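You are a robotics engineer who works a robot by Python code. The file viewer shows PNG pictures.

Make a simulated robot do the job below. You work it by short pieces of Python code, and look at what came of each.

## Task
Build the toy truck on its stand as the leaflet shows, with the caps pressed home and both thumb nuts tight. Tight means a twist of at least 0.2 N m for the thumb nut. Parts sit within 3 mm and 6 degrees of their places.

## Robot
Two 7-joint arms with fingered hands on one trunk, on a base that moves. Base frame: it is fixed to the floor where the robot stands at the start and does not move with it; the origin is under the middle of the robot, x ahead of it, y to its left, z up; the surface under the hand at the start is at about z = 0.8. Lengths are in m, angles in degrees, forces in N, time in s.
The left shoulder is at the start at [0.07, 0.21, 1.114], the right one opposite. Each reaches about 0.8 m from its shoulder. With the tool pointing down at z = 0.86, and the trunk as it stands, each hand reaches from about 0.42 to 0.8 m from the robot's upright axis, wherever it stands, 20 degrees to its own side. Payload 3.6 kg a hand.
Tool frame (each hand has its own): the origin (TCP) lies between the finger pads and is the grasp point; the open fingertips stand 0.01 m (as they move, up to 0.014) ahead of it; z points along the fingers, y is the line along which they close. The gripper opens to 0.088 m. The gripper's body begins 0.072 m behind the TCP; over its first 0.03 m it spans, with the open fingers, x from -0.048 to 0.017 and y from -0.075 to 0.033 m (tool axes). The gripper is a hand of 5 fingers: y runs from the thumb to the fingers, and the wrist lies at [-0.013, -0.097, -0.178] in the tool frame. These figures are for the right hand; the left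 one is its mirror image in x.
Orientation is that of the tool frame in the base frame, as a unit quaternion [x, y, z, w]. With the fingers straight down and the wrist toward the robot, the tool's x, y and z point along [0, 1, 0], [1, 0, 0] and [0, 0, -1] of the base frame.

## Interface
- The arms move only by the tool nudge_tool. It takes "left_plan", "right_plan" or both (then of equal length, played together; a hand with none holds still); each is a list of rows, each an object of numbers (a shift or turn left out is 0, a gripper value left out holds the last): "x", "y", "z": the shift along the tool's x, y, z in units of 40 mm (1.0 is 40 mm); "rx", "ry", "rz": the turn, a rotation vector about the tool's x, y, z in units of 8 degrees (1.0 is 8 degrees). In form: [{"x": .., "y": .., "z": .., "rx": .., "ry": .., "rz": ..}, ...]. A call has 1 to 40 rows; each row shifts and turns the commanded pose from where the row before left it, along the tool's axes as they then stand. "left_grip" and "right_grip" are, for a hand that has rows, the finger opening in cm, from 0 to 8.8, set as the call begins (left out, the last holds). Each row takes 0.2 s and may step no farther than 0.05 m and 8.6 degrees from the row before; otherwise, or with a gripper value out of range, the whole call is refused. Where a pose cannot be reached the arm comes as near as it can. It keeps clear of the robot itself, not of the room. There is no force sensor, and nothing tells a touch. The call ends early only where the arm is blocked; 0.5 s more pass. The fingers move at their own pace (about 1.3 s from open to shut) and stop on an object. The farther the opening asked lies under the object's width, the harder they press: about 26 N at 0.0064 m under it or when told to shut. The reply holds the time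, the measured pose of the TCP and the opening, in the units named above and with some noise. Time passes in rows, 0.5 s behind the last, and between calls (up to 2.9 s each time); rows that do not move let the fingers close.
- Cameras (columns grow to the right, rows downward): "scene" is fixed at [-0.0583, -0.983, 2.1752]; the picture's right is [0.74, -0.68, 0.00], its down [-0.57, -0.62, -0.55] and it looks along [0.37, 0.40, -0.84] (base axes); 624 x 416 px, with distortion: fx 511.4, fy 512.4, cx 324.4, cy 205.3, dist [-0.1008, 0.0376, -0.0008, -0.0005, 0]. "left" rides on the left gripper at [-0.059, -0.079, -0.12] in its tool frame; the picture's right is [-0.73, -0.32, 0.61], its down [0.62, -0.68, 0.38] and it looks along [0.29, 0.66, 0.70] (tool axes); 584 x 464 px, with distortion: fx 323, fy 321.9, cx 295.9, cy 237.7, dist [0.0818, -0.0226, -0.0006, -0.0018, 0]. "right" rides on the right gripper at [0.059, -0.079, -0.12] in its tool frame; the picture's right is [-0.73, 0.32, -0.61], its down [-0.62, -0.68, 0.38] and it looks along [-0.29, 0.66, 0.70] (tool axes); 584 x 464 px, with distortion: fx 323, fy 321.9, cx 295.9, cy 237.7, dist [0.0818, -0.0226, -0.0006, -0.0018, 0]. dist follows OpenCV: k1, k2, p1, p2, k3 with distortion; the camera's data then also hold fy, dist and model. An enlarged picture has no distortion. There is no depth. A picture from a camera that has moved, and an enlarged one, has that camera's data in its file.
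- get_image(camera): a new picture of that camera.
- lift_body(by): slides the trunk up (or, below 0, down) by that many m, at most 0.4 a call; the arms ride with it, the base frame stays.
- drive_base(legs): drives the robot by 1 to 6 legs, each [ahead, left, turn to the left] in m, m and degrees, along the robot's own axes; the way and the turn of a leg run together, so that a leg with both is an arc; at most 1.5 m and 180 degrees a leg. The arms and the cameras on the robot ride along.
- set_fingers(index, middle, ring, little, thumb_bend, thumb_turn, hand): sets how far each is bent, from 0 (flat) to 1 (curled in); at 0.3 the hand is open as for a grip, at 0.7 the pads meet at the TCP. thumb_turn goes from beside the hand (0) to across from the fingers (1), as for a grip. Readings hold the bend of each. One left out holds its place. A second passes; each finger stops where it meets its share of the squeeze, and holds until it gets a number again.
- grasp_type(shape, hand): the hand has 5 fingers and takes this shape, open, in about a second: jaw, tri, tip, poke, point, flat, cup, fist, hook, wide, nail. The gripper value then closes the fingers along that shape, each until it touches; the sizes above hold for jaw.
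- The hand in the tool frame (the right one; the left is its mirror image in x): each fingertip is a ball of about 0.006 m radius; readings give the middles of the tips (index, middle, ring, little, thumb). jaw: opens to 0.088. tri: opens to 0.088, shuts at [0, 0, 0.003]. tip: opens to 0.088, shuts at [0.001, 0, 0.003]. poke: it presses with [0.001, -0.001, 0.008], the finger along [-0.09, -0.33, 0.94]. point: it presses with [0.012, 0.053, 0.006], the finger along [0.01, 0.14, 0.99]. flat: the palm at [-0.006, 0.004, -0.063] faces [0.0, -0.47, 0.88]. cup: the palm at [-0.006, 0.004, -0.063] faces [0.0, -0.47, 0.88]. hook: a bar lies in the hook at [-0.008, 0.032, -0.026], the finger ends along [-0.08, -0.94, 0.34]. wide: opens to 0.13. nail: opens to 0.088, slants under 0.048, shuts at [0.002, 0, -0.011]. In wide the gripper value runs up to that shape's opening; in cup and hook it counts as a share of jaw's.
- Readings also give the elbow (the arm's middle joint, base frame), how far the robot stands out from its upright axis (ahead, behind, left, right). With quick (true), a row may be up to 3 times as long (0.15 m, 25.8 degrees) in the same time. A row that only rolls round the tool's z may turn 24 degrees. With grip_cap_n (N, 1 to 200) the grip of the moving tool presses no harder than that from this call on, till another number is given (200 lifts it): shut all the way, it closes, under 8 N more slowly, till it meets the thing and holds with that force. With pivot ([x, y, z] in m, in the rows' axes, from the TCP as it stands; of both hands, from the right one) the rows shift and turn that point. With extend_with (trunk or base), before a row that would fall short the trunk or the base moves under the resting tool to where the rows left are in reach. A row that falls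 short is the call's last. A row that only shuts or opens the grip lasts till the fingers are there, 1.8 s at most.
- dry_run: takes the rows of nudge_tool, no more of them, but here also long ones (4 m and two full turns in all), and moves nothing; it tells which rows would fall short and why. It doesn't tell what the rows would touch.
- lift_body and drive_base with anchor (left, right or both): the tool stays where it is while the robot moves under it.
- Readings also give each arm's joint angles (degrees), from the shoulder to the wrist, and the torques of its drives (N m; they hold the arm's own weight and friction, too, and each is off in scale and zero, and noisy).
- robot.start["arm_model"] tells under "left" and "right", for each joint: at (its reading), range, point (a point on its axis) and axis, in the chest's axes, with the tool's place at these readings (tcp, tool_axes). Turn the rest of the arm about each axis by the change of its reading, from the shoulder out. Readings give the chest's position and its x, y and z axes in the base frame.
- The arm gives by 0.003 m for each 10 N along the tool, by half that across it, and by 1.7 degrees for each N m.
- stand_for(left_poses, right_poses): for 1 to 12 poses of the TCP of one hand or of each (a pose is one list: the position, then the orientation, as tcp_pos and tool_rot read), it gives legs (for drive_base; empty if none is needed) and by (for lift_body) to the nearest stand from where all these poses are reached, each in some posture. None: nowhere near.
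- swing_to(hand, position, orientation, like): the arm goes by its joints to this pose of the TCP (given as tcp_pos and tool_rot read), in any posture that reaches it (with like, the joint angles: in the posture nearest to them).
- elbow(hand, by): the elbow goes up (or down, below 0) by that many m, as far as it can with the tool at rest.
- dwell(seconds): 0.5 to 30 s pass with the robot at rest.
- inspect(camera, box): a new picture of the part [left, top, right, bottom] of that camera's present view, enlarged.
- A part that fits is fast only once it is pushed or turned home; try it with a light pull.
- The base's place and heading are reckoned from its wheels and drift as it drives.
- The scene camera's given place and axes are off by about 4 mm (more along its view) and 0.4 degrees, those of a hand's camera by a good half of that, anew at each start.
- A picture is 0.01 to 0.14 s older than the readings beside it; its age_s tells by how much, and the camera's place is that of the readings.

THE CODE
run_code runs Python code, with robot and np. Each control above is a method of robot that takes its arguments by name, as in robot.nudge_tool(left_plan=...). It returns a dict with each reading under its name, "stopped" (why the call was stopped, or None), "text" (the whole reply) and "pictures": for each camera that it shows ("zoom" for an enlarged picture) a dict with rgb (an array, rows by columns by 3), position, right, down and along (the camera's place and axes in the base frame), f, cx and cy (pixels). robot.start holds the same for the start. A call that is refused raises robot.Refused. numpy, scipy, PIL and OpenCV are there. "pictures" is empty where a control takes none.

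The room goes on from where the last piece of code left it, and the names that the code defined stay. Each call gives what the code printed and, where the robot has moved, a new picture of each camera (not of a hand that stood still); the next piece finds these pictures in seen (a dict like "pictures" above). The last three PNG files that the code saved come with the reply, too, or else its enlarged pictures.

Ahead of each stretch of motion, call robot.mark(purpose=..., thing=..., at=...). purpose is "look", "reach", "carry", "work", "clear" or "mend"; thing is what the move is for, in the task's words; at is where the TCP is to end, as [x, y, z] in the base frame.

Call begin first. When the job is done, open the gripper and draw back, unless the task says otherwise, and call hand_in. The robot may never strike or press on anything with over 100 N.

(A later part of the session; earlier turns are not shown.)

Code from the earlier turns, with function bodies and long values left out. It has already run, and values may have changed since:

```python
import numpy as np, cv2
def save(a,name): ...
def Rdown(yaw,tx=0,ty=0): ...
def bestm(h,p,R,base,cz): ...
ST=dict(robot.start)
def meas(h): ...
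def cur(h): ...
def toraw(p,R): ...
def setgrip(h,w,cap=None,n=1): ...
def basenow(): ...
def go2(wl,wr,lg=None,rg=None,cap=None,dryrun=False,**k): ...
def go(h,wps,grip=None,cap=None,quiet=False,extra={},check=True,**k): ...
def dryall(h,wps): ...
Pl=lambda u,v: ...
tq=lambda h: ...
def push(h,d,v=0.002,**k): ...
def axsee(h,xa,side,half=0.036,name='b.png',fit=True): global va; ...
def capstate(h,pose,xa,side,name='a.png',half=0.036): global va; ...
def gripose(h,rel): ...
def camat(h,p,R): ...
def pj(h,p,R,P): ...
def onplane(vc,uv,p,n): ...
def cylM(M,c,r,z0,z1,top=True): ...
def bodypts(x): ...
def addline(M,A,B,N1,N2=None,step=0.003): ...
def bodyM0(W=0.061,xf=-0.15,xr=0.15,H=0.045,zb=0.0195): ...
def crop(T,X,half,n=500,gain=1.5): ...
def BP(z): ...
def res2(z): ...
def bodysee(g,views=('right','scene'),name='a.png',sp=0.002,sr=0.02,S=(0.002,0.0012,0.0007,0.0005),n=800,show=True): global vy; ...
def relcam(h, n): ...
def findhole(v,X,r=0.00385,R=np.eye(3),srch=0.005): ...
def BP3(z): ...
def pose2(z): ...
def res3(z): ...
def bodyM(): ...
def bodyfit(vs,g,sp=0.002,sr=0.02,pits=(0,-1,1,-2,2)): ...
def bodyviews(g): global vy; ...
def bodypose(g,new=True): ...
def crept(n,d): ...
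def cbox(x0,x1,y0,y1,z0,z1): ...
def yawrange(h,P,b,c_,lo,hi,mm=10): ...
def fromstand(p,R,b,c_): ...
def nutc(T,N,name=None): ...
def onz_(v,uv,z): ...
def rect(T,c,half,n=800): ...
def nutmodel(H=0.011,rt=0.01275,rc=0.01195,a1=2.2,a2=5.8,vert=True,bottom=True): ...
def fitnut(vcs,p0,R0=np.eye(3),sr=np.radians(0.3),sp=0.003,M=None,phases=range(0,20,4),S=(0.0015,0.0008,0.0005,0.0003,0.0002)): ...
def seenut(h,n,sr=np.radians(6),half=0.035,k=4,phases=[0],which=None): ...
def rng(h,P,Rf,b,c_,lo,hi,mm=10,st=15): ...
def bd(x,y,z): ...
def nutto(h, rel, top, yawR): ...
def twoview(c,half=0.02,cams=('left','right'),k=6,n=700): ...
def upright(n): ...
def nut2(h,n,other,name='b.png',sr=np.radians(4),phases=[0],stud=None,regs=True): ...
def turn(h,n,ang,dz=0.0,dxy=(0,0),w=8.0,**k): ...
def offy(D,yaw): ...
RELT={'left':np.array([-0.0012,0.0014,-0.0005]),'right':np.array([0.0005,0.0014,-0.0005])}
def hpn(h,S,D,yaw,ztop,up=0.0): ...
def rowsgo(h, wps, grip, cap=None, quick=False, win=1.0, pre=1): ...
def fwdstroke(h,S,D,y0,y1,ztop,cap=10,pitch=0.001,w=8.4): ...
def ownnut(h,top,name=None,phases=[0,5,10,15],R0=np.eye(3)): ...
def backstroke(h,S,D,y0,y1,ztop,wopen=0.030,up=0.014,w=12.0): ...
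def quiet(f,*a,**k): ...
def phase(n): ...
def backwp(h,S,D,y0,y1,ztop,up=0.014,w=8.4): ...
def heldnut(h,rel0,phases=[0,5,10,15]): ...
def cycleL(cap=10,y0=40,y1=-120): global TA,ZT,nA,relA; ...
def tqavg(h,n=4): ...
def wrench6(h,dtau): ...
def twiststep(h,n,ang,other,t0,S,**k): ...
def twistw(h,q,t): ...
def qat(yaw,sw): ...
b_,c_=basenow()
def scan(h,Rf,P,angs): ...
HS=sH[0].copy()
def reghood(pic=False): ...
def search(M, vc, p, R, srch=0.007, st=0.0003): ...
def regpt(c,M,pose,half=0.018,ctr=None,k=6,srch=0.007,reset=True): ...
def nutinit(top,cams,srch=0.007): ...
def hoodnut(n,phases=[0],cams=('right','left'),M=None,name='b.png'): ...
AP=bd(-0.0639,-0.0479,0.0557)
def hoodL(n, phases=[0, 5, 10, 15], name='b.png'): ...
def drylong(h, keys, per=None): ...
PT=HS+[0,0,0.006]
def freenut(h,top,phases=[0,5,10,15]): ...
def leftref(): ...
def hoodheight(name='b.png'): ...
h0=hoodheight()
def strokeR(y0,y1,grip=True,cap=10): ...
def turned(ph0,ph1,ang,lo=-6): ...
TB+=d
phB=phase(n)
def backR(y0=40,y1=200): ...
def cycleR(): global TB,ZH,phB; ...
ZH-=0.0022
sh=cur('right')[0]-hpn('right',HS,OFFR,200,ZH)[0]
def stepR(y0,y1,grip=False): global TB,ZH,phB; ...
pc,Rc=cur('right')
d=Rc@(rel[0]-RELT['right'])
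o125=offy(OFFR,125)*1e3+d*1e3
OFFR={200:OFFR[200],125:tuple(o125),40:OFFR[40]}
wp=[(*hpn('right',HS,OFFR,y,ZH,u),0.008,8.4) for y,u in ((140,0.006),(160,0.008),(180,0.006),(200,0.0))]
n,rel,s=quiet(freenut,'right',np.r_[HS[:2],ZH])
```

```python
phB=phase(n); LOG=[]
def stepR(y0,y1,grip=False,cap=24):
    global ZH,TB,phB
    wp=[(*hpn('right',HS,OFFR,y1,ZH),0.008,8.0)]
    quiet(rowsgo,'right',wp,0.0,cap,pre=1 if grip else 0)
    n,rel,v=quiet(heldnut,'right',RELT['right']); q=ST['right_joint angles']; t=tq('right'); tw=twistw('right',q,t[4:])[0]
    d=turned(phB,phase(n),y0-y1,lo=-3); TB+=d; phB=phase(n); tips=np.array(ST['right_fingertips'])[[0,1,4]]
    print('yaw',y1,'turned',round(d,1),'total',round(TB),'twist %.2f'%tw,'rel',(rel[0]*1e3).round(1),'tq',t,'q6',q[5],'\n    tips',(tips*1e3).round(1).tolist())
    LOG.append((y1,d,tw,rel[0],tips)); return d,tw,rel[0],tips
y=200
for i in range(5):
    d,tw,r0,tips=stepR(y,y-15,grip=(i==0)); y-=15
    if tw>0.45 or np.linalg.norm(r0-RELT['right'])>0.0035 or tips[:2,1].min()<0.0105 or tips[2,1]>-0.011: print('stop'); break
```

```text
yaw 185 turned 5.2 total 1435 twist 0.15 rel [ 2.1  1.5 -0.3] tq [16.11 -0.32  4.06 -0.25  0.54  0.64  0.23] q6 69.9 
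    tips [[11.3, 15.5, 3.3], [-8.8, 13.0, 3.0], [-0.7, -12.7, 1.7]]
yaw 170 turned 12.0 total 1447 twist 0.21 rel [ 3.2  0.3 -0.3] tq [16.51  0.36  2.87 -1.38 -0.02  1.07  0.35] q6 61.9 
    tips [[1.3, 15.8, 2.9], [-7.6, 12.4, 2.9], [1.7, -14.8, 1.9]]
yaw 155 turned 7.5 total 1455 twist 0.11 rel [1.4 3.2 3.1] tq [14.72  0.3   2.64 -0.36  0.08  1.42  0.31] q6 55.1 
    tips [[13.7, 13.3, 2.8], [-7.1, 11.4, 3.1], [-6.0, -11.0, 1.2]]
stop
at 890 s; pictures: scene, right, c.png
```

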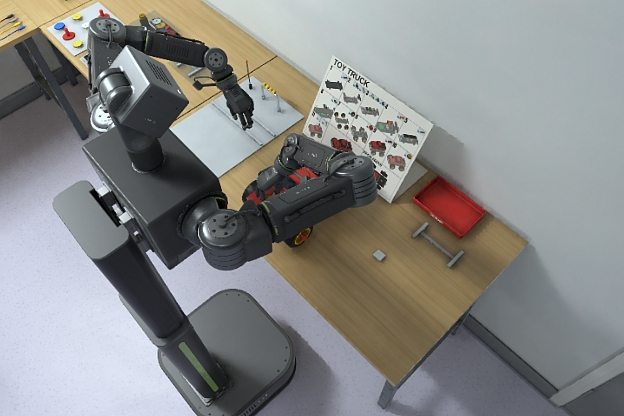

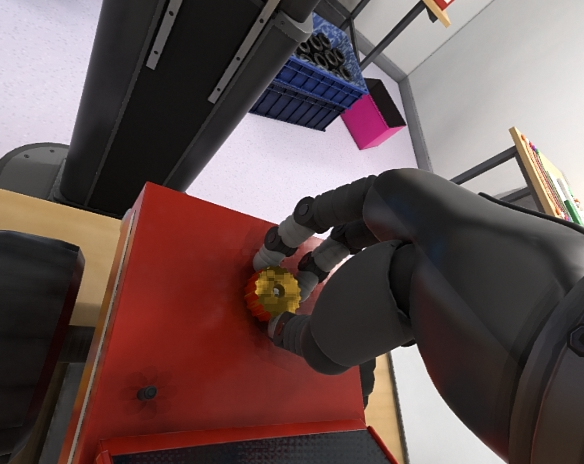

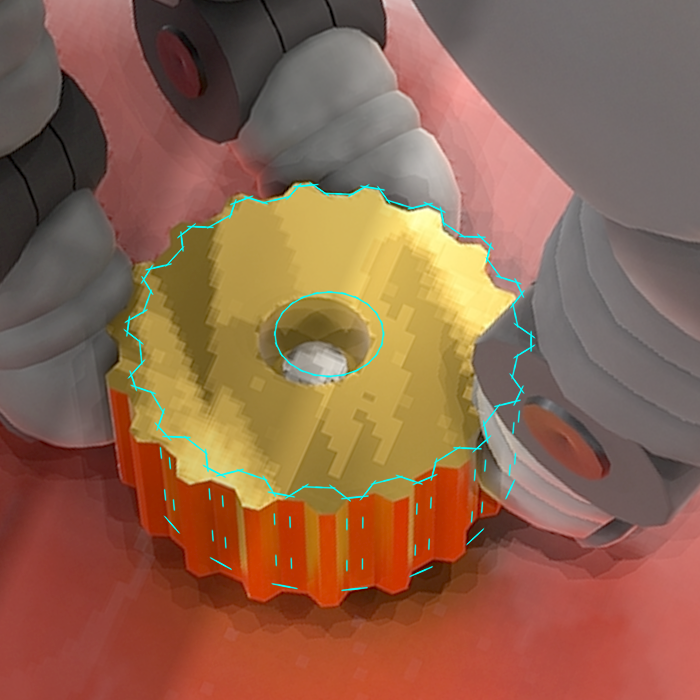

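```python
setgrip('right',0.033)
n,rel,s=quiet(freenut,'right',np.r_[HS[:2],ZH]); print('rel',(rel[0]*1e3).round(1),'phase',phase(n),phB,tq('right'),twistw('right',ST['right_joint angles'],tq('right')[4:])[0],hoodheight()[0]-h0[0])
b_,c_=basenow(); print(c_)
PT=np.r_[HS[:2],0.950]
scan('left',Rdown,PT,range(-20,-221,-20))
for ya,yb in ((-60,-160),(-90,-190),(-40,-140)):
    K=[(np.array([0.42,-0.15,1.01]),Rdown((ya-90)/2)),(PT+[0,0,0.03],Rdown(ya)),(PT,Rdown(ya))]+[(PT,Rdown(a)) for a in np.linspace(ya,yb,9)[1:]]
    print(ya,yb,drylong('left',K))
```

```text
right t 892.1 at [ 0.3805 -0.2678  0.9498] err mm [1.1 0.1 3.4] deg [-0.06  0.1  -0.  ] grip 0.0331 q [86.3, 15.2, -119.1, 97.0, -54.6, 55.2, 86.1] cz 1.3085
  tips [[0.0074, 0.0235, 0.0033], [-0.0073, 0.0218, 0.0038], [-0.0203, -0.0054, -0.0483], [-0.0312, -0.0063, -0.0519], [-0.0011, -0.0231, 0.0035]] bend [0.55, 0.55, 0.96, 0.96, 0.55, 1.0]
Traceback (most recent call last):
  File "code366", line 2, in <module>
    n,rel,s=quiet(freenut,'right',np.r_[HS[:2],ZH]); print('rel',(rel[0]*1e3).round(1),'phase',phase(n),phB,tq('right'),twistw('right',ST['right_joint angles'],tq('right')[4:])[0],hoodheight()[0]-h0[0])
                                                                                                                                                                                    ~~~~~~~~~~~~~~~^~~~~~
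TypeError: unsupported operand type(s) for -: 'NoneType' and 'float'
at 892 s; pictures: scene, right, c.png, b.png
```

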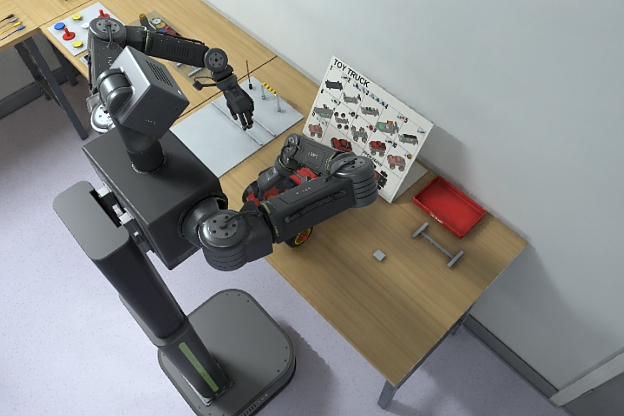

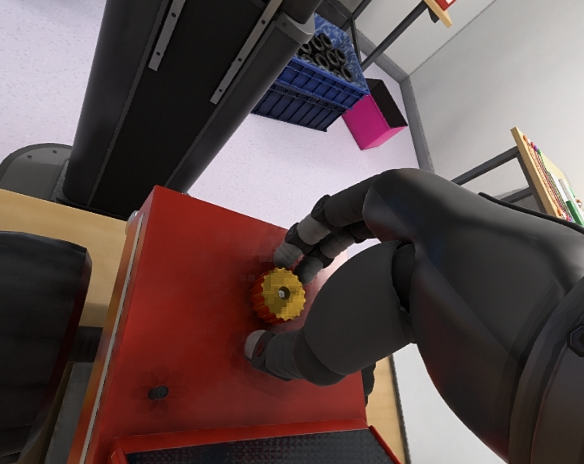

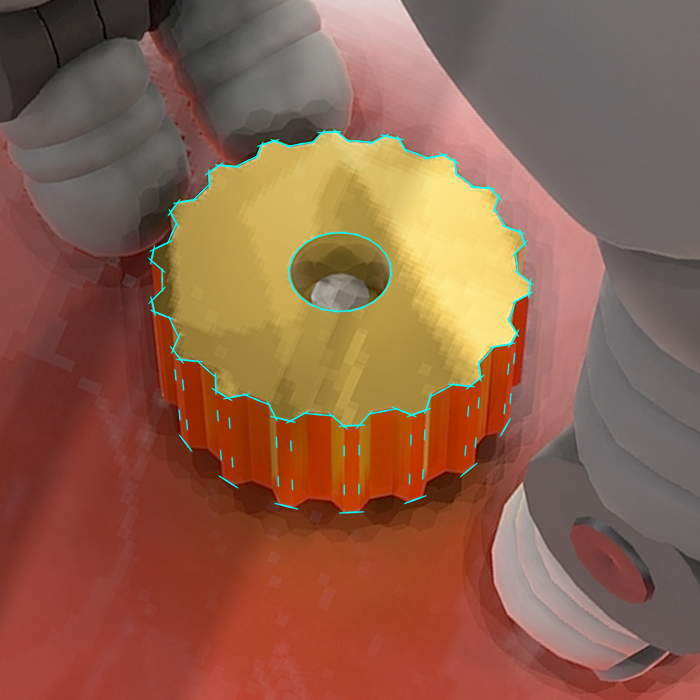

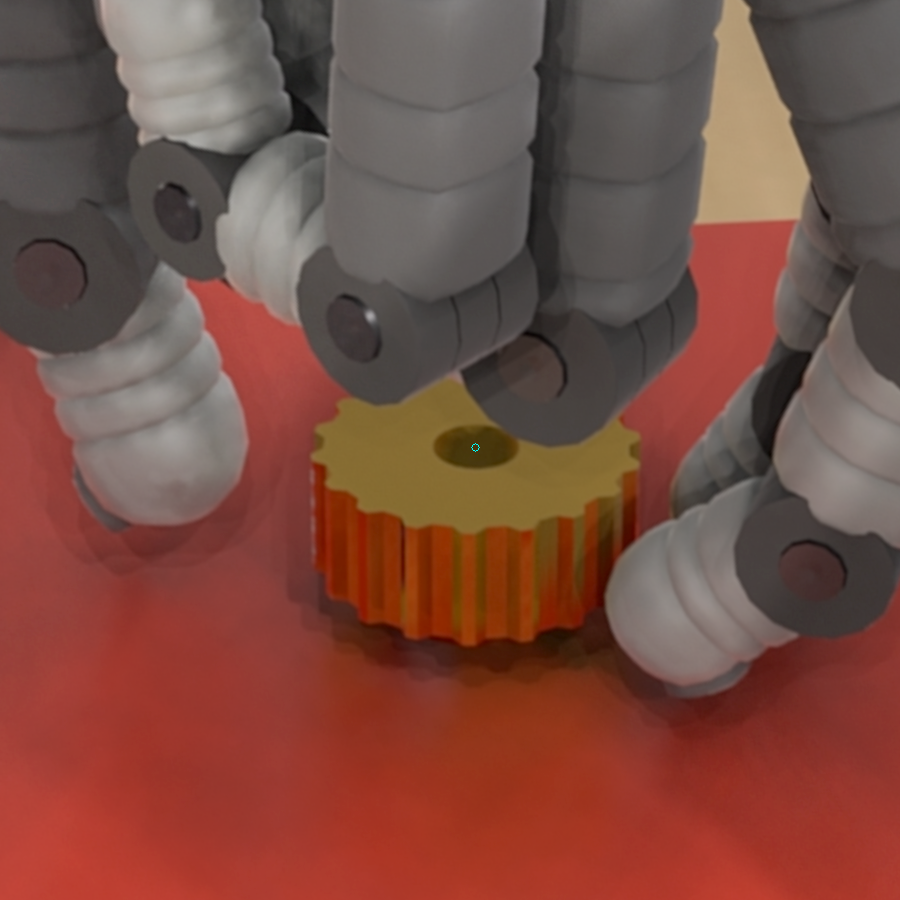

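```python
print('rel',(rel[0]*1e3).round(1),'phase',phase(n),phB,tq('right'),twistw('right',ST['right_joint angles'],tq('right')[4:])[0]); phB=phase(n)
b_,c_=basenow(); print(c_,ST['left_joint angles'],cur('left')[0],meas('left')[0])
PT=np.r_[HS[:2],0.950]
scan('left',Rdown,PT,range(-20,-221,-20))
for ya,yb in ((-60,-160),(-90,-190),(-40,-140)):
    K=[(np.array([0.42,-0.15,1.01]),Rdown((ya-90)/2)),(PT+[0,0,0.03],Rdown(ya)),(PT,Rdown(ya))]+[(PT,Rdown(a)) for a in np.linspace(ya,yb,9)[1:]]
    print(ya,yb,drylong('left',K))
save(np.zeros((8,8,3),np.uint8),'z.png')
```

```text
rel [1.1 2.2 0.1] phase 3.0542104229462184 6.942823472825965 [14.98 -0.28  3.99 -0.3   0.29  0.11  0.09] 0.06534164262183978
1.3085 [100.4, 70.5, -122.9, 108.9, 124.6, -49.0, -73.4] [ 0.46 -0.03  1.02] [ 0.4608 -0.0276  1.0213]
-20  | br2 m6 ez 1.04..1.35 q [97, 7, -140, 134, -158, 73, -47] | br3 m7 ez 1.04..1.35 q [97, 7, -140, 134, 22, -73, 133]
-40  | br3 m10 ez 1.07..1.34 q [56, 38, -99, 134, 17, -70, 65]
-60  | br2 m13 ez 1.07..1.28 q [34, 40, -72, 131, -148, 64, -157] | br3 m13 ez 1.03..1.34 q [30, 39, -68, 131, 31, -66, 19]
-80  | br2 m18 ez 1.05..1.33 q [79, 38, -117, 126, -135, 34, -154] | br3 m18 ez 1.05..1.34 q [34, 40, -67, 126, 51, -62, -6]
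-100  | br2 m21 ez 1.07..1.31 q [45, 39, -75, 119, -110, 60, 151] | br3 m25 ez 1.07..1.35 q [49, 40, -80, 119, 72, -56, -28]
-120  | br2 m32 ez 1.10..1.35 q [72, 35, -104, 112, -83, 47, 127] | br3 m32 ez 1.10..1.35 q [72, 35, -104, 112, 97, -47, -53]
-140  | br2 m31 ez 1.14..1.36 q [83, 26, -116, 105, -64, 50, 101] | br3 m31 ez 1.14..1.36 q [83, 26, -116, 105, 116, -50, -79]
-160  | br2 m24 ez 1.20..1.36 q [89, 18, -122, 99, -53, 57, 80] | br3 m24 ez 1.20..1.36 q [89, 18, -122, 99, 127, -57, -100]
-180  | br2 m18 ez 1.25..1.36 q [93, 8, -128, 95, -48, 63, 63] | br3 m18 ez 1.25..1.36 q [93, 8, -128, 95, 132, -63, -117]
-200  | br2 m13 ez 1.28..1.36 q [97, -1, -133, 92, -46, 68, 47] | br3 m13 ez 1.28..1.36 q [97, -1, -133, 92, 134, -68, -133]
-220  | br2 m9 ez 1.32..1.36 q [101, -9, -138, 92, -46, 69, 33] | br3 m9 ez 1.32..1.36 q [101, -9, -138, 92, 134, -69, -147]
-60 -160 left hand would fall short: row 9, 10, 11 (row 9: the arm would meet the other arm; short by 0.0 m and 5.0 degrees; the last pose is in reach with the trunk moved by -0.15 m; with extend_with the robot looks for a place from which
-90 -190 left hand would fall short: row 7, 8, 9, 10, 11 (row 7: the arm would meet the other arm; short by 0.0 m and 10.0 degrees; the last pose is in reach with the trunk moved by -0.15 m; with extend_with the robot looks for a place fro
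-40 -140 left hand would fall short: row 11 (row 11: the arm would meet the other arm; short by 0.0 m and 10.0 degrees; the last pose is in reach with the trunk moved by -0.1 m; with extend_with the robot looks for a place from which the r
at 892 s; pictures: scene, z.png
```

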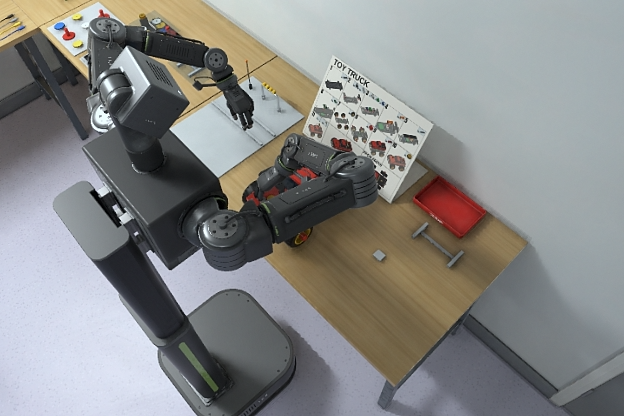

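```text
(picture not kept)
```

```python
BP=[bd(0.056,s*0.044,0.0327) for s in (-1,1)]
for P,y in (((0.46,-0.51,1.02),90),((0.47,-0.52,1.05),70),((0.48,-0.50,1.05),80),((0.50,-0.50,1.04),90),((0.46,-0.48,1.06),60)):
    print(P,y,round(bestm('right',np.array(P),Rdown(y),b_,c_)),pj('right',np.array(P),Rdown(y),[HS,AP,AP+[0,0,0.13]]+BP))
pc,Rc=cur('right')
wr=[(pc+[0,0,0.03],Rc,0.015),(np.array([0.42,-0.38,1.03]),Rdown(125),0.03),(np.array([0.48,-0.50,1.04]),Rdown(90),0.035)]
dryall('right',wr)
```

```text
(0.46, -0.51, 1.02) 90 32 [[268, 87], [280, 138], [385, 29], [347, 221], [361, 177]]
(0.47, -0.52, 1.05) 70 26 [[165, 51], [195, 109], [271, -20], [284, 174], [288, 123]]
(0.48, -0.5, 1.05) 80 31 [[195, 75], [215, 130], [297, 14], [297, 203], [309, 155]]
(0.5, -0.5, 1.04) 90 30 [[225, 75], [235, 126], [323, 10], [309, 211], [328, 169]]
(0.46, -0.48, 1.06) 60 17 [[114, 79], [159, 142], [228, 11], [262, 189], [258, 129]]
13 rows: every row is in reach | right fingertips at the last pose, as now bent (base frame): [[0.475, -0.477, 1.041], [0.489, -0.478, 1.04], [0.503, -0.505, 1.092], [0.513, -0.507, 1.096], [0.483, -0.523, 1.041]]
at 892 s; pictures: scene
```

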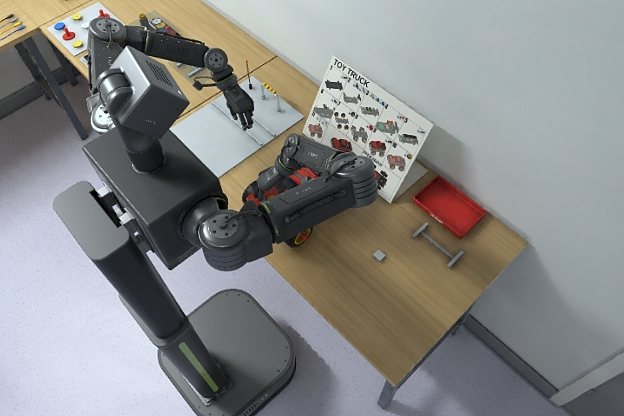

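```python
OFFH={-60:(0.0,0.0,0.0),-160:(0.0,0.0,0.0)}
ZHL=HS[2]+0.013-0.0109
pl,Rl=cur('left')
wr=[(pc+[0,0,0.03],Rc,0.012),(np.array([0.42,-0.38,1.03]),Rdown(120),0.03),(np.array([0.48,-0.50,1.05]),Rdown(80),0.035)]
wl=[(pl+[-0.005,-0.015,0],Rl,0.006),(np.array([0.41,-0.18,1.01]),Rdown(-72),0.03),(*hpn('left',HS,OFFH,-60,ZHL,0.04),0.025),(*hpn('left',HS,OFFH,-60,ZHL,0.018),0.012)]
go2(wl,wr,dryrun=True)
robot.mark(purpose='reach',thing='thumb nut on the hood, with the left hand',at=[float(v) for v in toraw(*hpn('left',HS,OFFH,-60,ZHL))[0]])
go2(wl,wr,lg=0.033)
n,rel,s=quiet(freenut,'left',np.r_[HS[:2],ZHL]); print('rel',(rel[0]*1e3).round(1),'phase',phase(n),s,tq('left'))
print(drylong('left',[hpn('left',HS,OFFH,y,ZHL) for y in range(-60,-161,-10)]))
```

```text
16 every row is in reach
left fingertips at the last pose, as now bent (base frame): [[0.392, -0.292, 0.966], [0.405, -0.284, 0.966], [0.401, -0.25, 1.015], [0.408, -0.244, 1.021], [0.373, -0.243, 0.966]]
right fingertips at the last pose, as now bent (base frame): [[0.479, -0.476, 1.051], [0.493, -0.479, 1.05], [0.501, -0.508, 1.102], [0.511, -0.512, 1.106], [0.478, -0.522, 1.051]]
left t 896.7 at [ 0.3808 -0.266   0.9702] err mm [1.3 1.8 3.1] deg [-0.22 -0.06  0.12] grip 0.0345 q [71.7, 40.4, -109.4, 132.0, 29.1, -50.1, 50.9] cz 1.3139
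right t 896.7 at [ 0.4808 -0.4973  1.0519] err mm [0.9 2.7 1.9] deg [0.   0.   0.13] grip 0.0331 q [102.0, 68.4, -120.1, 113.3, -63.2, 43.6, 127.3] cz 1.3139
rel [-4.6  1.2 19.3] phase 2.969928639940717 0.3327213861138809 [13.24  0.87  3.74  2.08 -0.22  0.44 -0.13]
every row is in reach
at 897 s; pictures: scene, right, left, c.png
```

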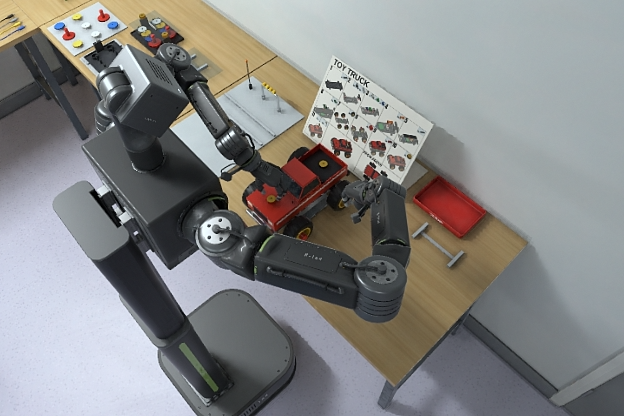

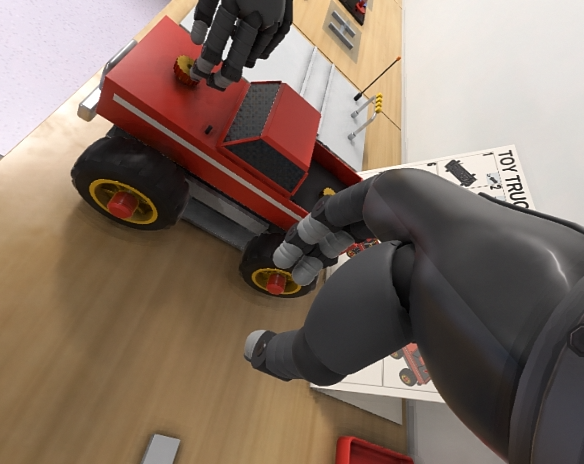

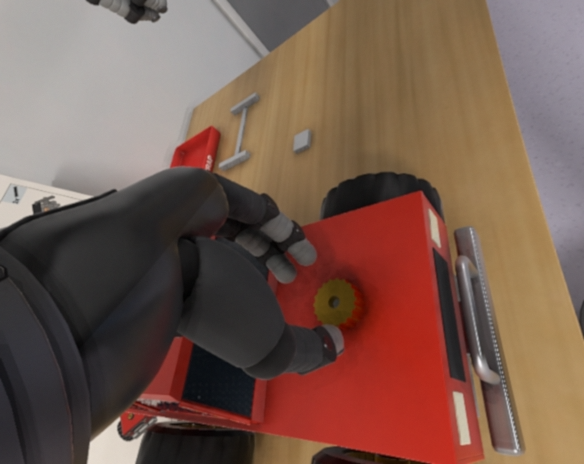

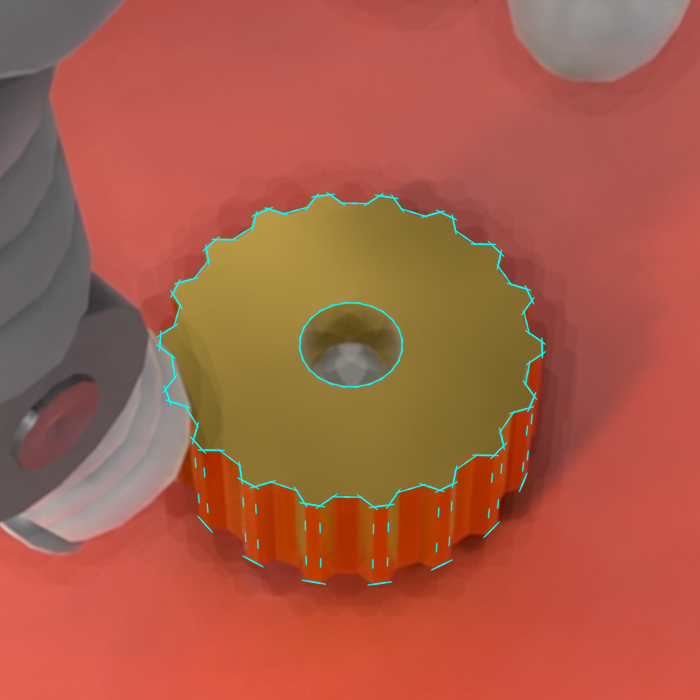

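```python
RELT['left']=np.array([-0.0006,0.0018,-0.0010])
pc,Rc=cur('left'); cN=pc+Rc@rel[0]
def aroundL(y,up=0.0): R=Rdown(y); return cN-R@RELT['left']+[0,0,up],R
go('left',[(*aroundL(-62,0.010),0.006),(*aroundL(-66),0.004)],win=1.0,check=False)
n,rel,s=quiet(freenut,'left',np.r_[HS[:2],ZHL]); tb=tq('left'); tw0=twistw('left',ST['left_joint angles'],tb[4:])[0]
print('rel',(rel[0]*1e3).round(1),'phase',phase(n),s,tb,'baseline %.2f'%tw0); phB=phase(n)
print(drylong('left',[aroundL(y) for y in range(-70,-171,-10)]))
```

```text
left t 898.3 at [ 0.3769 -0.2686  0.9484] err mm [1.  0.7 1.6] deg [0. 0. 0.] grip 0.0345 q [71.6, 39.4, -112.3, 128.3, 30.4, -43.9, 44.5] cz 1.3139
rel [-1.5  1.1 -1.5] phase 2.8668023059551793 0.33890724266933064 [13.37  0.92  3.36  2.28 -0.14  0.44 -0.13] baseline 0.22
every row is in reach
at 898 s; pictures: scene, left, c.png
```

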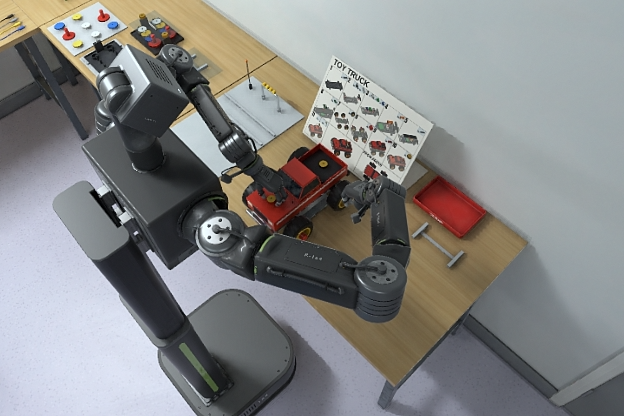

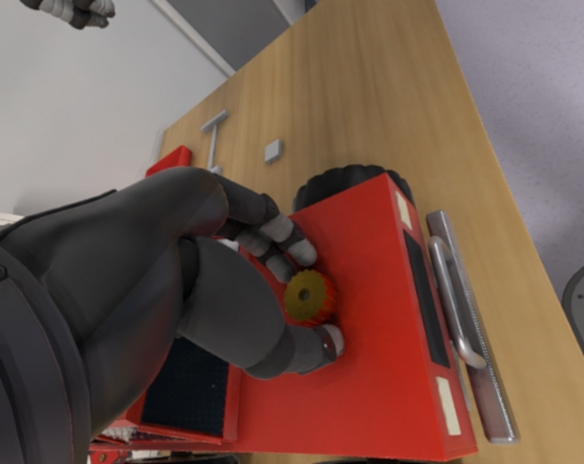

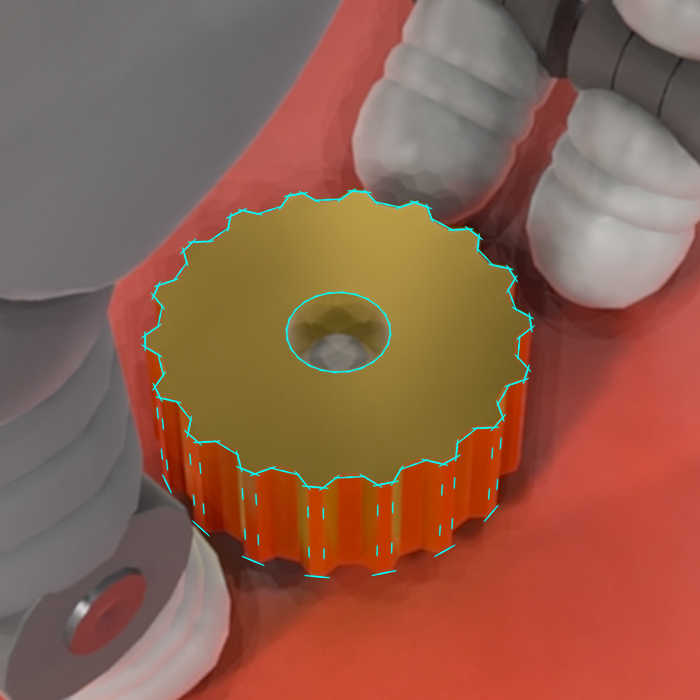

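```python
robot.mark(purpose='work',thing='thumb nut on the hood stud',at=[float(v) for v in toraw(*aroundL(-150))[0]])
pc,Rc=cur('left'); cN=pc+Rc@np.array([rel[0][0],rel[0][1],-0.0012]); RELT['left']=np.array([-0.0010,0.0014,-0.0012])
def stepL(y0,y1,grip=False):
    global TB,phB
    quiet(rowsgo,'left',[(*aroundL(y1),0.008,6.0)],0.009,200,pre=1 if grip else 0)
    n,rel,v=quiet(heldnut,'left',np.array([-0.0003,0.002,-0.0015])); q=ST['left_joint angles']; t=tq('left'); tw=twistw('left',q,t[4:])[0]
    d=turned(phB,phase(n),y0-y1,lo=(-3 if y0-y1<17 else 2)); TB+=d; phB=phase(n); tips=np.array(ST['left_fingertips'])[[0,1,4]]
    print('yaw',y1,'turned',round(d,1),'total',round(TB),'twist %.2f'%(tw-tw0),'rel',(rel[0]*1e3).round(1),'tq',t,'q',q[4:],'\n    tips',(tips*1e3).round(1).tolist())
    return d,tw-tw0,rel[0],tips
TB=1459; y=-66
for i,a in enumerate((20,15,12,12,12,10)):
    d,tw,r0,tips=stepL(y,y-a,grip=(i==0)); y-=a
    if tw>0.31 or np.linalg.norm(r0-RELT['left'])>0.004 or tips[:2,1].min()<0.011 or tips[2,1]>-0.0125 or tips[2,0]>0.002: print('stop'); break
```

```text
yaw -86 turned 14.2 total 1473 twist -0.13 rel [-1.5  1.5 -1.6] tq [13.78 -0.25  3.26  1.46 -0.05  0.33 -0.04] q [49.8, -25.9, 20.6] 
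    tips [[-7.3, 14.3, 3.3], [7.0, 13.0, 2.9], [-0.6, -16.2, 1.5]]
yaw -101 turned -0.6 total 1473 twist 0.38 rel [-2.8  1.  -1.2] tq [15.91  1.34  2.95 -0.77  0.01  0.19 -0.22] q [87.2, -6.8, -15.0] 
    tips [[-8.9, 14.8, 3.6], [4.9, 13.3, 2.9], [-0.6, -16.2, 1.5]]
stop
at 902 s; pictures: scene, left, c.png
```

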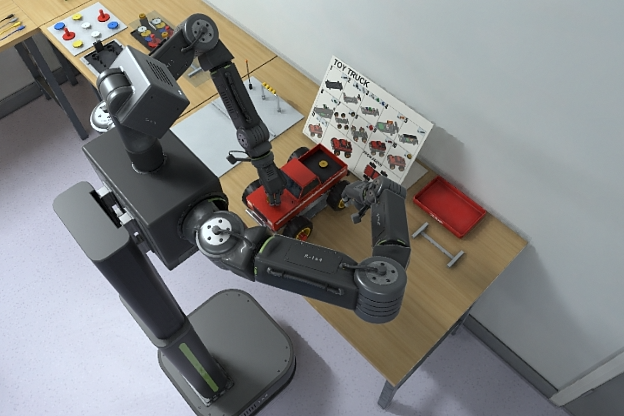

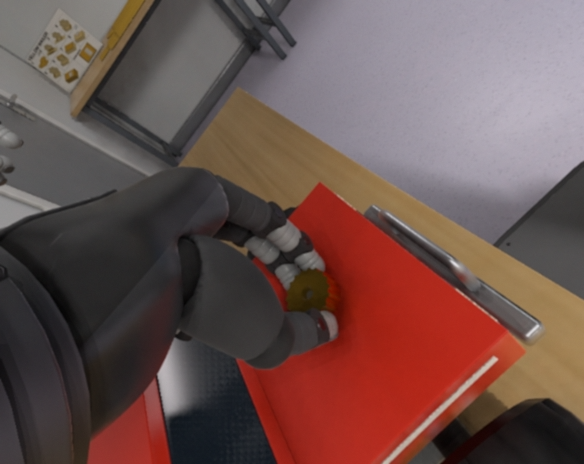

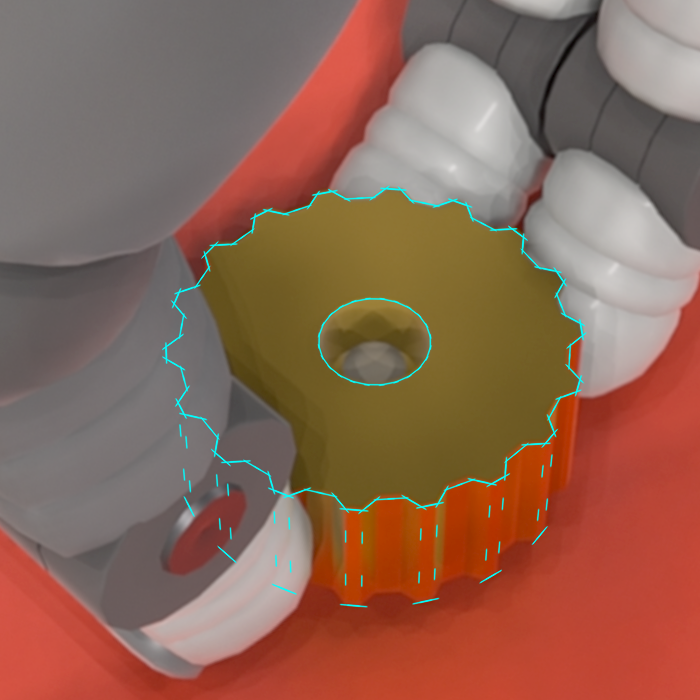

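```python
TB+=20
def stepL(y0,y1,grip=False):
    global TB,phB
    quiet(rowsgo,'left',[(*aroundL(y1),0.008,6.0)],0.009,200,pre=1 if grip else 0)
    n,rel,v=quiet(heldnut,'left',np.array([-0.0015,0.0015,-0.0015])); q=ST['left_joint angles']; t=tq('left'); tw=twistw('left',q,t[4:])[0]
    d=turned(phB,phase(n),y0-y1,lo=-6); TB+=d; phB=phase(n); tips=np.array(ST['left_fingertips'])[[0,1,4]]
    print('yaw',y1,'turned',round(d,1),'total',round(TB),'twist %.2f'%(tw-tw0),'by j7 %.2f'%(-(t[6]+0.13)/0.8),'rel',(rel[0]*1e3).round(1),'tq',t,'q',q[4:],'\n    tips',(tips*1e3).round(1).tolist())
    return d,(tw-tw0 if abs(q[5])>25 else -(t[6]+0.13)/0.8-0.05),rel[0],tips
cN=cN+Rdown(y)@np.array([-0.001,0,0])
for i,a in enumerate((12,12,12,12)):
    d,tw,r0,tips=stepL(y,y-a); y-=a
    if tw>0.31 or np.linalg.norm(r0-RELT['left'])>0.004 or tips[:2,1].min()<0.011 or tips[2,1]>-0.0125 or tips[2,0]>0.002: print('stop'); break
```

```text
yaw -113 turned 10.8 total 1503 twist -0.17 by j7 -0.18 rel [-2.2  0.5 -1.4] tq [14.71 -0.12  3.51  1.31  0.22  0.39  0.01] q [110.4, -22.1, -51.0] 
    tips [[-8.2, 12.9, 2.8], [5.8, 13.1, 2.2], [-0.6, -16.2, 1.5]]
yaw -125 turned 5.2 total 1509 twist 0.06 by j7 -0.01 rel [-2.6  1.1 -1.4] tq [15.03 -0.78  4.69  1.31  0.59  0.17 -0.12] q [115.9, -34.7, -66.9] 
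    tips [[-8.2, 12.9, 2.8], [5.7, 11.7, 3.5], [-2.7, -16.3, 2.9]]
yaw -137 turned 7.3 total 1516 twist 0.06 by j7 0.07 rel [-2.2  1.6 -1.1] tq [14.99 -1.33  4.26  1.3   0.56  0.3  -0.19] q [120.1, -44.1, -79.0] 
    tips [[-7.9, 14.1, 3.4], [9.5, 10.4, 3.3], [-2.7, -16.1, 2.0]]
stop
at 906 s; pictures: scene, left, c.png
```

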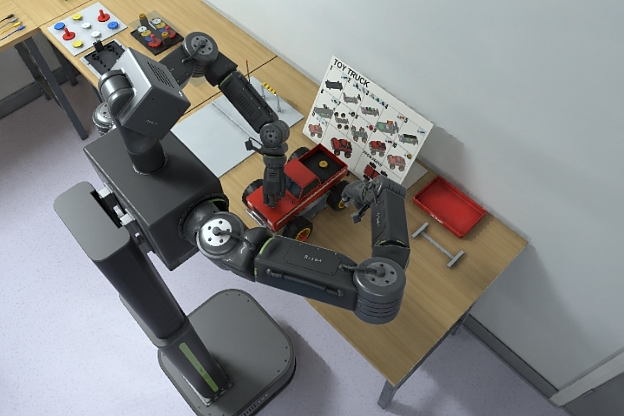

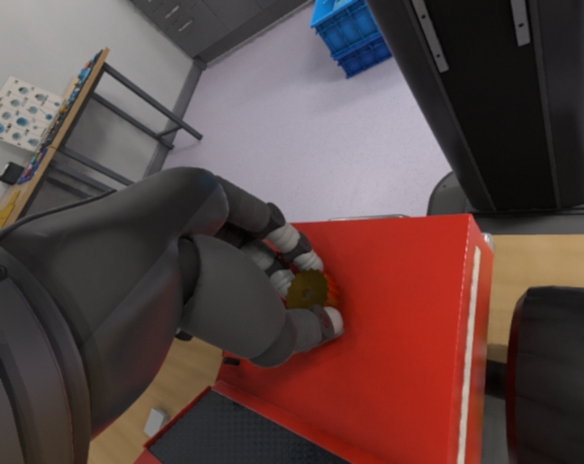

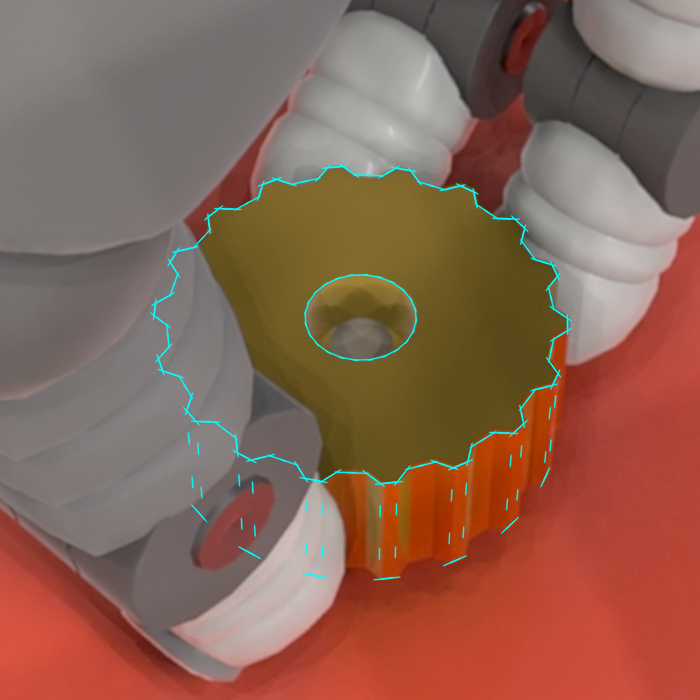

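```python
setgrip('left',0.030)
n,rel,s=quiet(freenut,'left',np.r_[HS[:2],ZHL]); print('rel',(rel[0]*1e3).round(1),'phase',phase(n),phB,'free reading %.2f'%twistw('left',ST['left_joint angles'],tq('left')[4:])[0],tq('left'))
pc,Rc=cur('left'); cN=pc+Rc@rel[0]; RELT['left']=np.array([0.0004,0.002,-0.0014])
print(drylong('left',[aroundL(-124)]+[aroundL(a) for a in range(-130,-211,-10)]))
go('left',[(*aroundL(-124),0.003,6.0)],win=1.0,check=False); y=-124
n,rel,s=quiet(freenut,'left',np.r_[HS[:2],ZHL]); print('rel',(rel[0]*1e3).round(1),'phase',phase(n),'free reading %.2f'%twistw('left',ST['left_joint angles'],tq('left')[4:])[0],tq('left')); phB=phase(n)
```

```text
left t 907.4 at [ 0.3771 -0.2692  0.9496] err mm [1.5 1.3 2.8] deg [-0.12  0.3   0.29] grip 0.0304 q [86.8, 24.8, -120.4, 105.9, 120.1, -44.2, -79.0] cz 1.3064
  tips [[-0.0072, 0.0212, 0.0042], [0.0076, 0.0213, 0.0031], [0.0209, -0.0053, -0.0477], [0.0309, -0.0065, -0.0527], [0.0012, -0.0222, 0.0019]] bend [0.56, 0.57, 0.96, 0.97, 0.56, 1.0]
rel [-2.9  0.5 -1.8] phase 5.320868077484337 5.884773759491076 free reading 0.14 [16.51  0.46  3.82  0.31  0.33  0.04 -0.08]
every row is in reach
left t 908.7 at [ 0.3761 -0.2642  0.9481] err mm [2.  2.7 0.9] deg [-0.11  0.03 -0.08] grip 0.0304 q [88.9, 28.1, -123.7, 111.1, 115.1, -34.2, -65.6] cz 1.3064
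rel [ 0.9  3.3 -1.2] phase 5.31018709515875 free reading 0.15 [16.37 -0.04  3.82  0.57  0.2   0.25 -0.1 ]
at 909 s; pictures: scene, left, c.png
```

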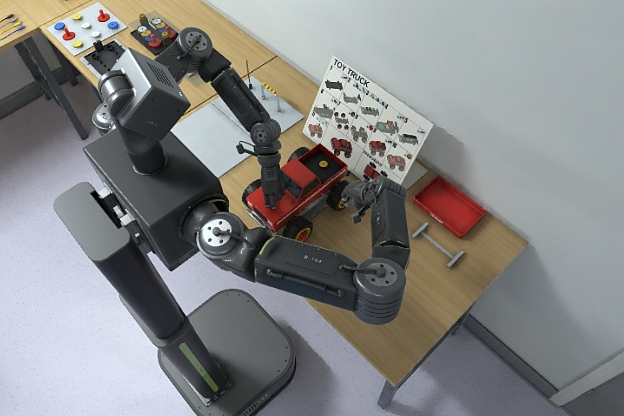

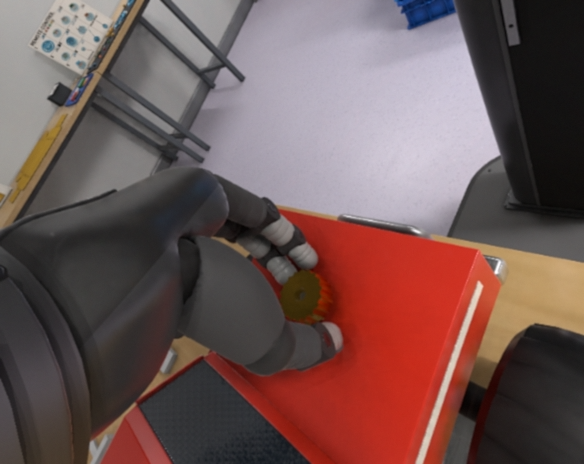

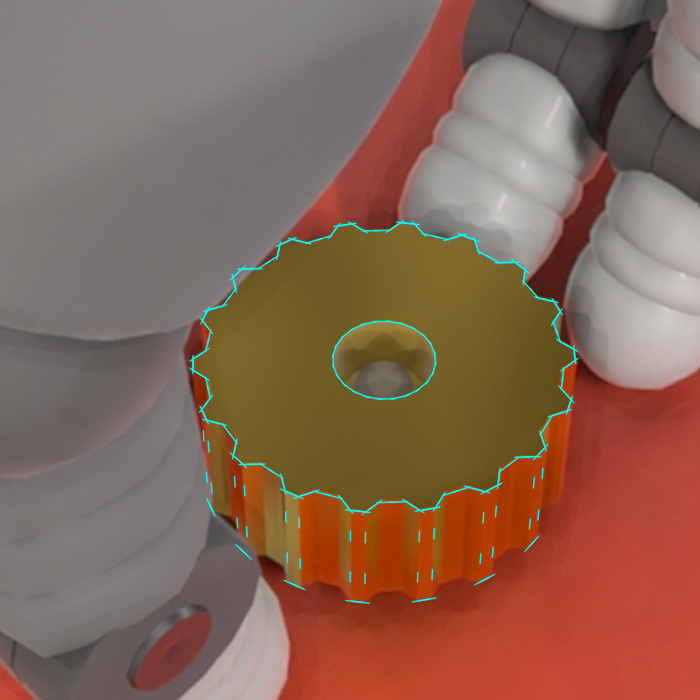

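```python
tw0=0.15
def stepL(y0,y1,grip=False,lo=-4):
    global TB,phB
    quiet(rowsgo,'left',[(*aroundL(y1),0.008,6.0)],0.008,200,pre=1 if grip else 0)
    n,rel,v=quiet(heldnut,'left',np.array([0.0002,0.002,-0.0015])); q=ST['left_joint angles']; t=tq('left'); tw=twistw('left',q,t[4:])[0]
    d=turned(phB,phase(n),y0-y1,lo=lo); TB+=d; phB=phase(n); tips=np.array(ST['left_fingertips'])[[0,1,4]]
    print('yaw',y1,'turned',round(d,1),'total',round(TB),'twist %.2f'%(tw-tw0),'rel',(rel[0]*1e3).round(1),'tq',t,'q',q[4:],'\n    tips',(tips*1e3).round(1).tolist())
    return d,tw-tw0,rel[0],tips
for i,a in enumerate((16,14,12,12,10,10)):
    d,tw,r0,tips=stepL(y,y-a,grip=(i==0),lo=-2 if i==0 else -4); y-=a
    if tw>0.33 or np.linalg.norm(r0-RELT['left'])>0.004 or tips[:2,1].min()<0.0105 or tips[2,1]>-0.0125 or tips[2,0]>0.002: print('stop'); break
```

```text
yaw -140 turned 4.0 total 1520 twist 0.05 rel [ 2.   2.4 -1.4] tq [16.85 -0.79  4.31  0.98  0.43  0.08 -0.13] q [119.9, -46.1, -82.0] 
    tips [[-8.6, 12.6, 3.7], [10.3, 14.3, 2.7], [-3.3, -15.0, 1.5]]
yaw -154 turned 17.1 total 1537 twist 0.13 rel [ 2.1  2.3 -1.6] tq [18.75 -1.12  4.91  1.56  0.73  0.19 -0.22] q [120.9, -56.5, -93.1] 
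    tips [[-8.6, 12.6, 3.7], [7.0, 15.2, 3.0], [-2.0, -14.8, 2.4]]
yaw -166 turned -1.6 total 1535 twist 0.15 rel [ 2.1  2.5 -1.4] tq [18.23 -1.99  4.87  1.01  0.67  0.46 -0.31] q [121.6, -63.6, -101.9] 
    tips [[-10.2, 11.0, 2.6], [4.9, 14.0, 2.2], [-0.3, -15.0, 1.7]]
yaw -178 turned 5.8 total 1541 twist 0.19 rel [ 2.3  1.1 -1.2] tq [17.32 -2.27  4.84  0.59  0.81  0.36 -0.35] q [120.1, -70.4, -109.4] 
    tips [[-8.2, 11.5, 1.8], [6.9, 15.8, 3.1], [-1.3, -14.6, 2.2]]
yaw -188 turned 0.7 total 1542 twist 0.18 rel [ 1.5  1.3 -1. ] tq [15.98 -2.12  5.32  0.9   0.63  0.53 -0.38] q [118.9, -74.9, -116.1] 
    tips [[-8.1, 11.6, 2.8], [6.1, 15.7, 3.4], [-3.0, -14.7, 2.0]]
yaw -198 turned 7.8 total 1550 twist 0.26 rel [ 1.9  1.1 -0.9] tq [15.78 -2.31  5.17  0.59  0.71  0.78 -0.51] q [120.6, -76.2, -124.0] 
    tips [[-9.3, 11.3, 2.7], [6.1, 15.7, 3.4], [-3.0, -14.7, 2.0]]
at 917 s; pictures: scene, left, c.png
```

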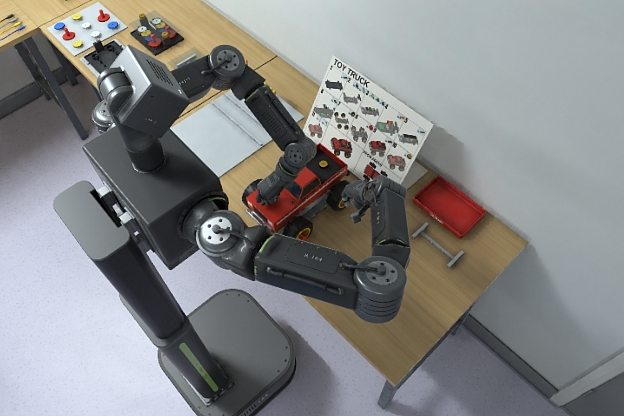

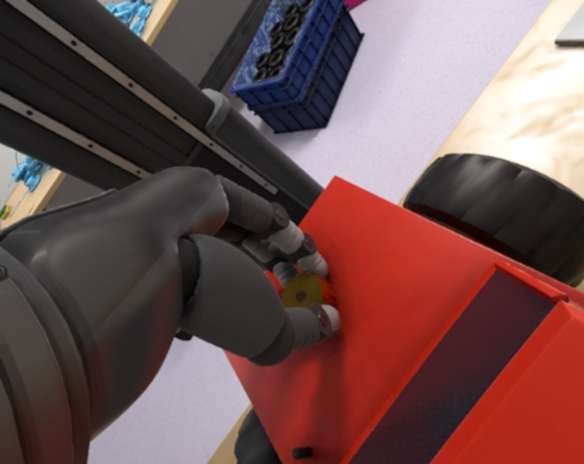

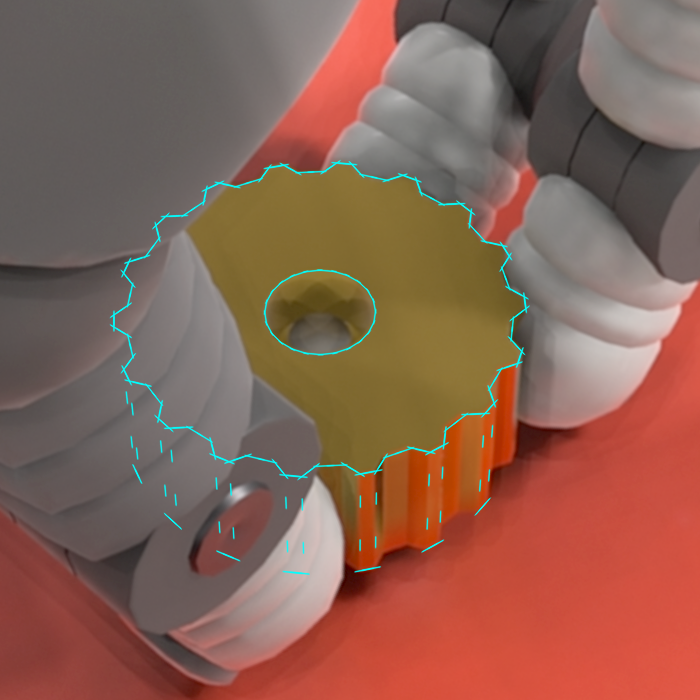

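```python
for a in (10,10):
    r_=drylong('left',[aroundL(y-a/2),aroundL(y-a)]); print(r_)
    if 'every row' not in r_: break
    d,tw,r0,tips=stepL(y,y-a,lo=-6); y-=a
    if tw>0.33 or np.linalg.norm(r0-RELT['left'])>0.004 or tips[1,1]<0.0105 or tips[2,1]>-0.0125 or tips[2,0]>0.002: print('stop'); break
```

```text
every row is in reach
yaw -208 turned -2.0 total 1548 twist 0.27 rel [ 0.6 -0.1 -2.4] tq [14.53 -2.3   5.3   0.53  0.92  0.7  -0.53] q [121.4, -77.3, -131.4] 
    tips [[-7.6, 12.2, 3.7], [6.8, 15.6, 2.9], [-3.0, -14.7, 2.0]]
every row is in reach
yaw -218 turned 5.8 total 1553 twist 0.36 rel [ 2.2  3.4 -0.3] tq [13.46 -3.14  5.16  0.52  0.97  0.85 -0.65] q [119.5, -79.5, -137.6] 
    tips [[-7.6, 12.2, 3.7], [6.8, 15.6, 2.9], [-3.0, -14.7, 2.0]]
stop
at 919 s; pictures: scene, left, c.png
```

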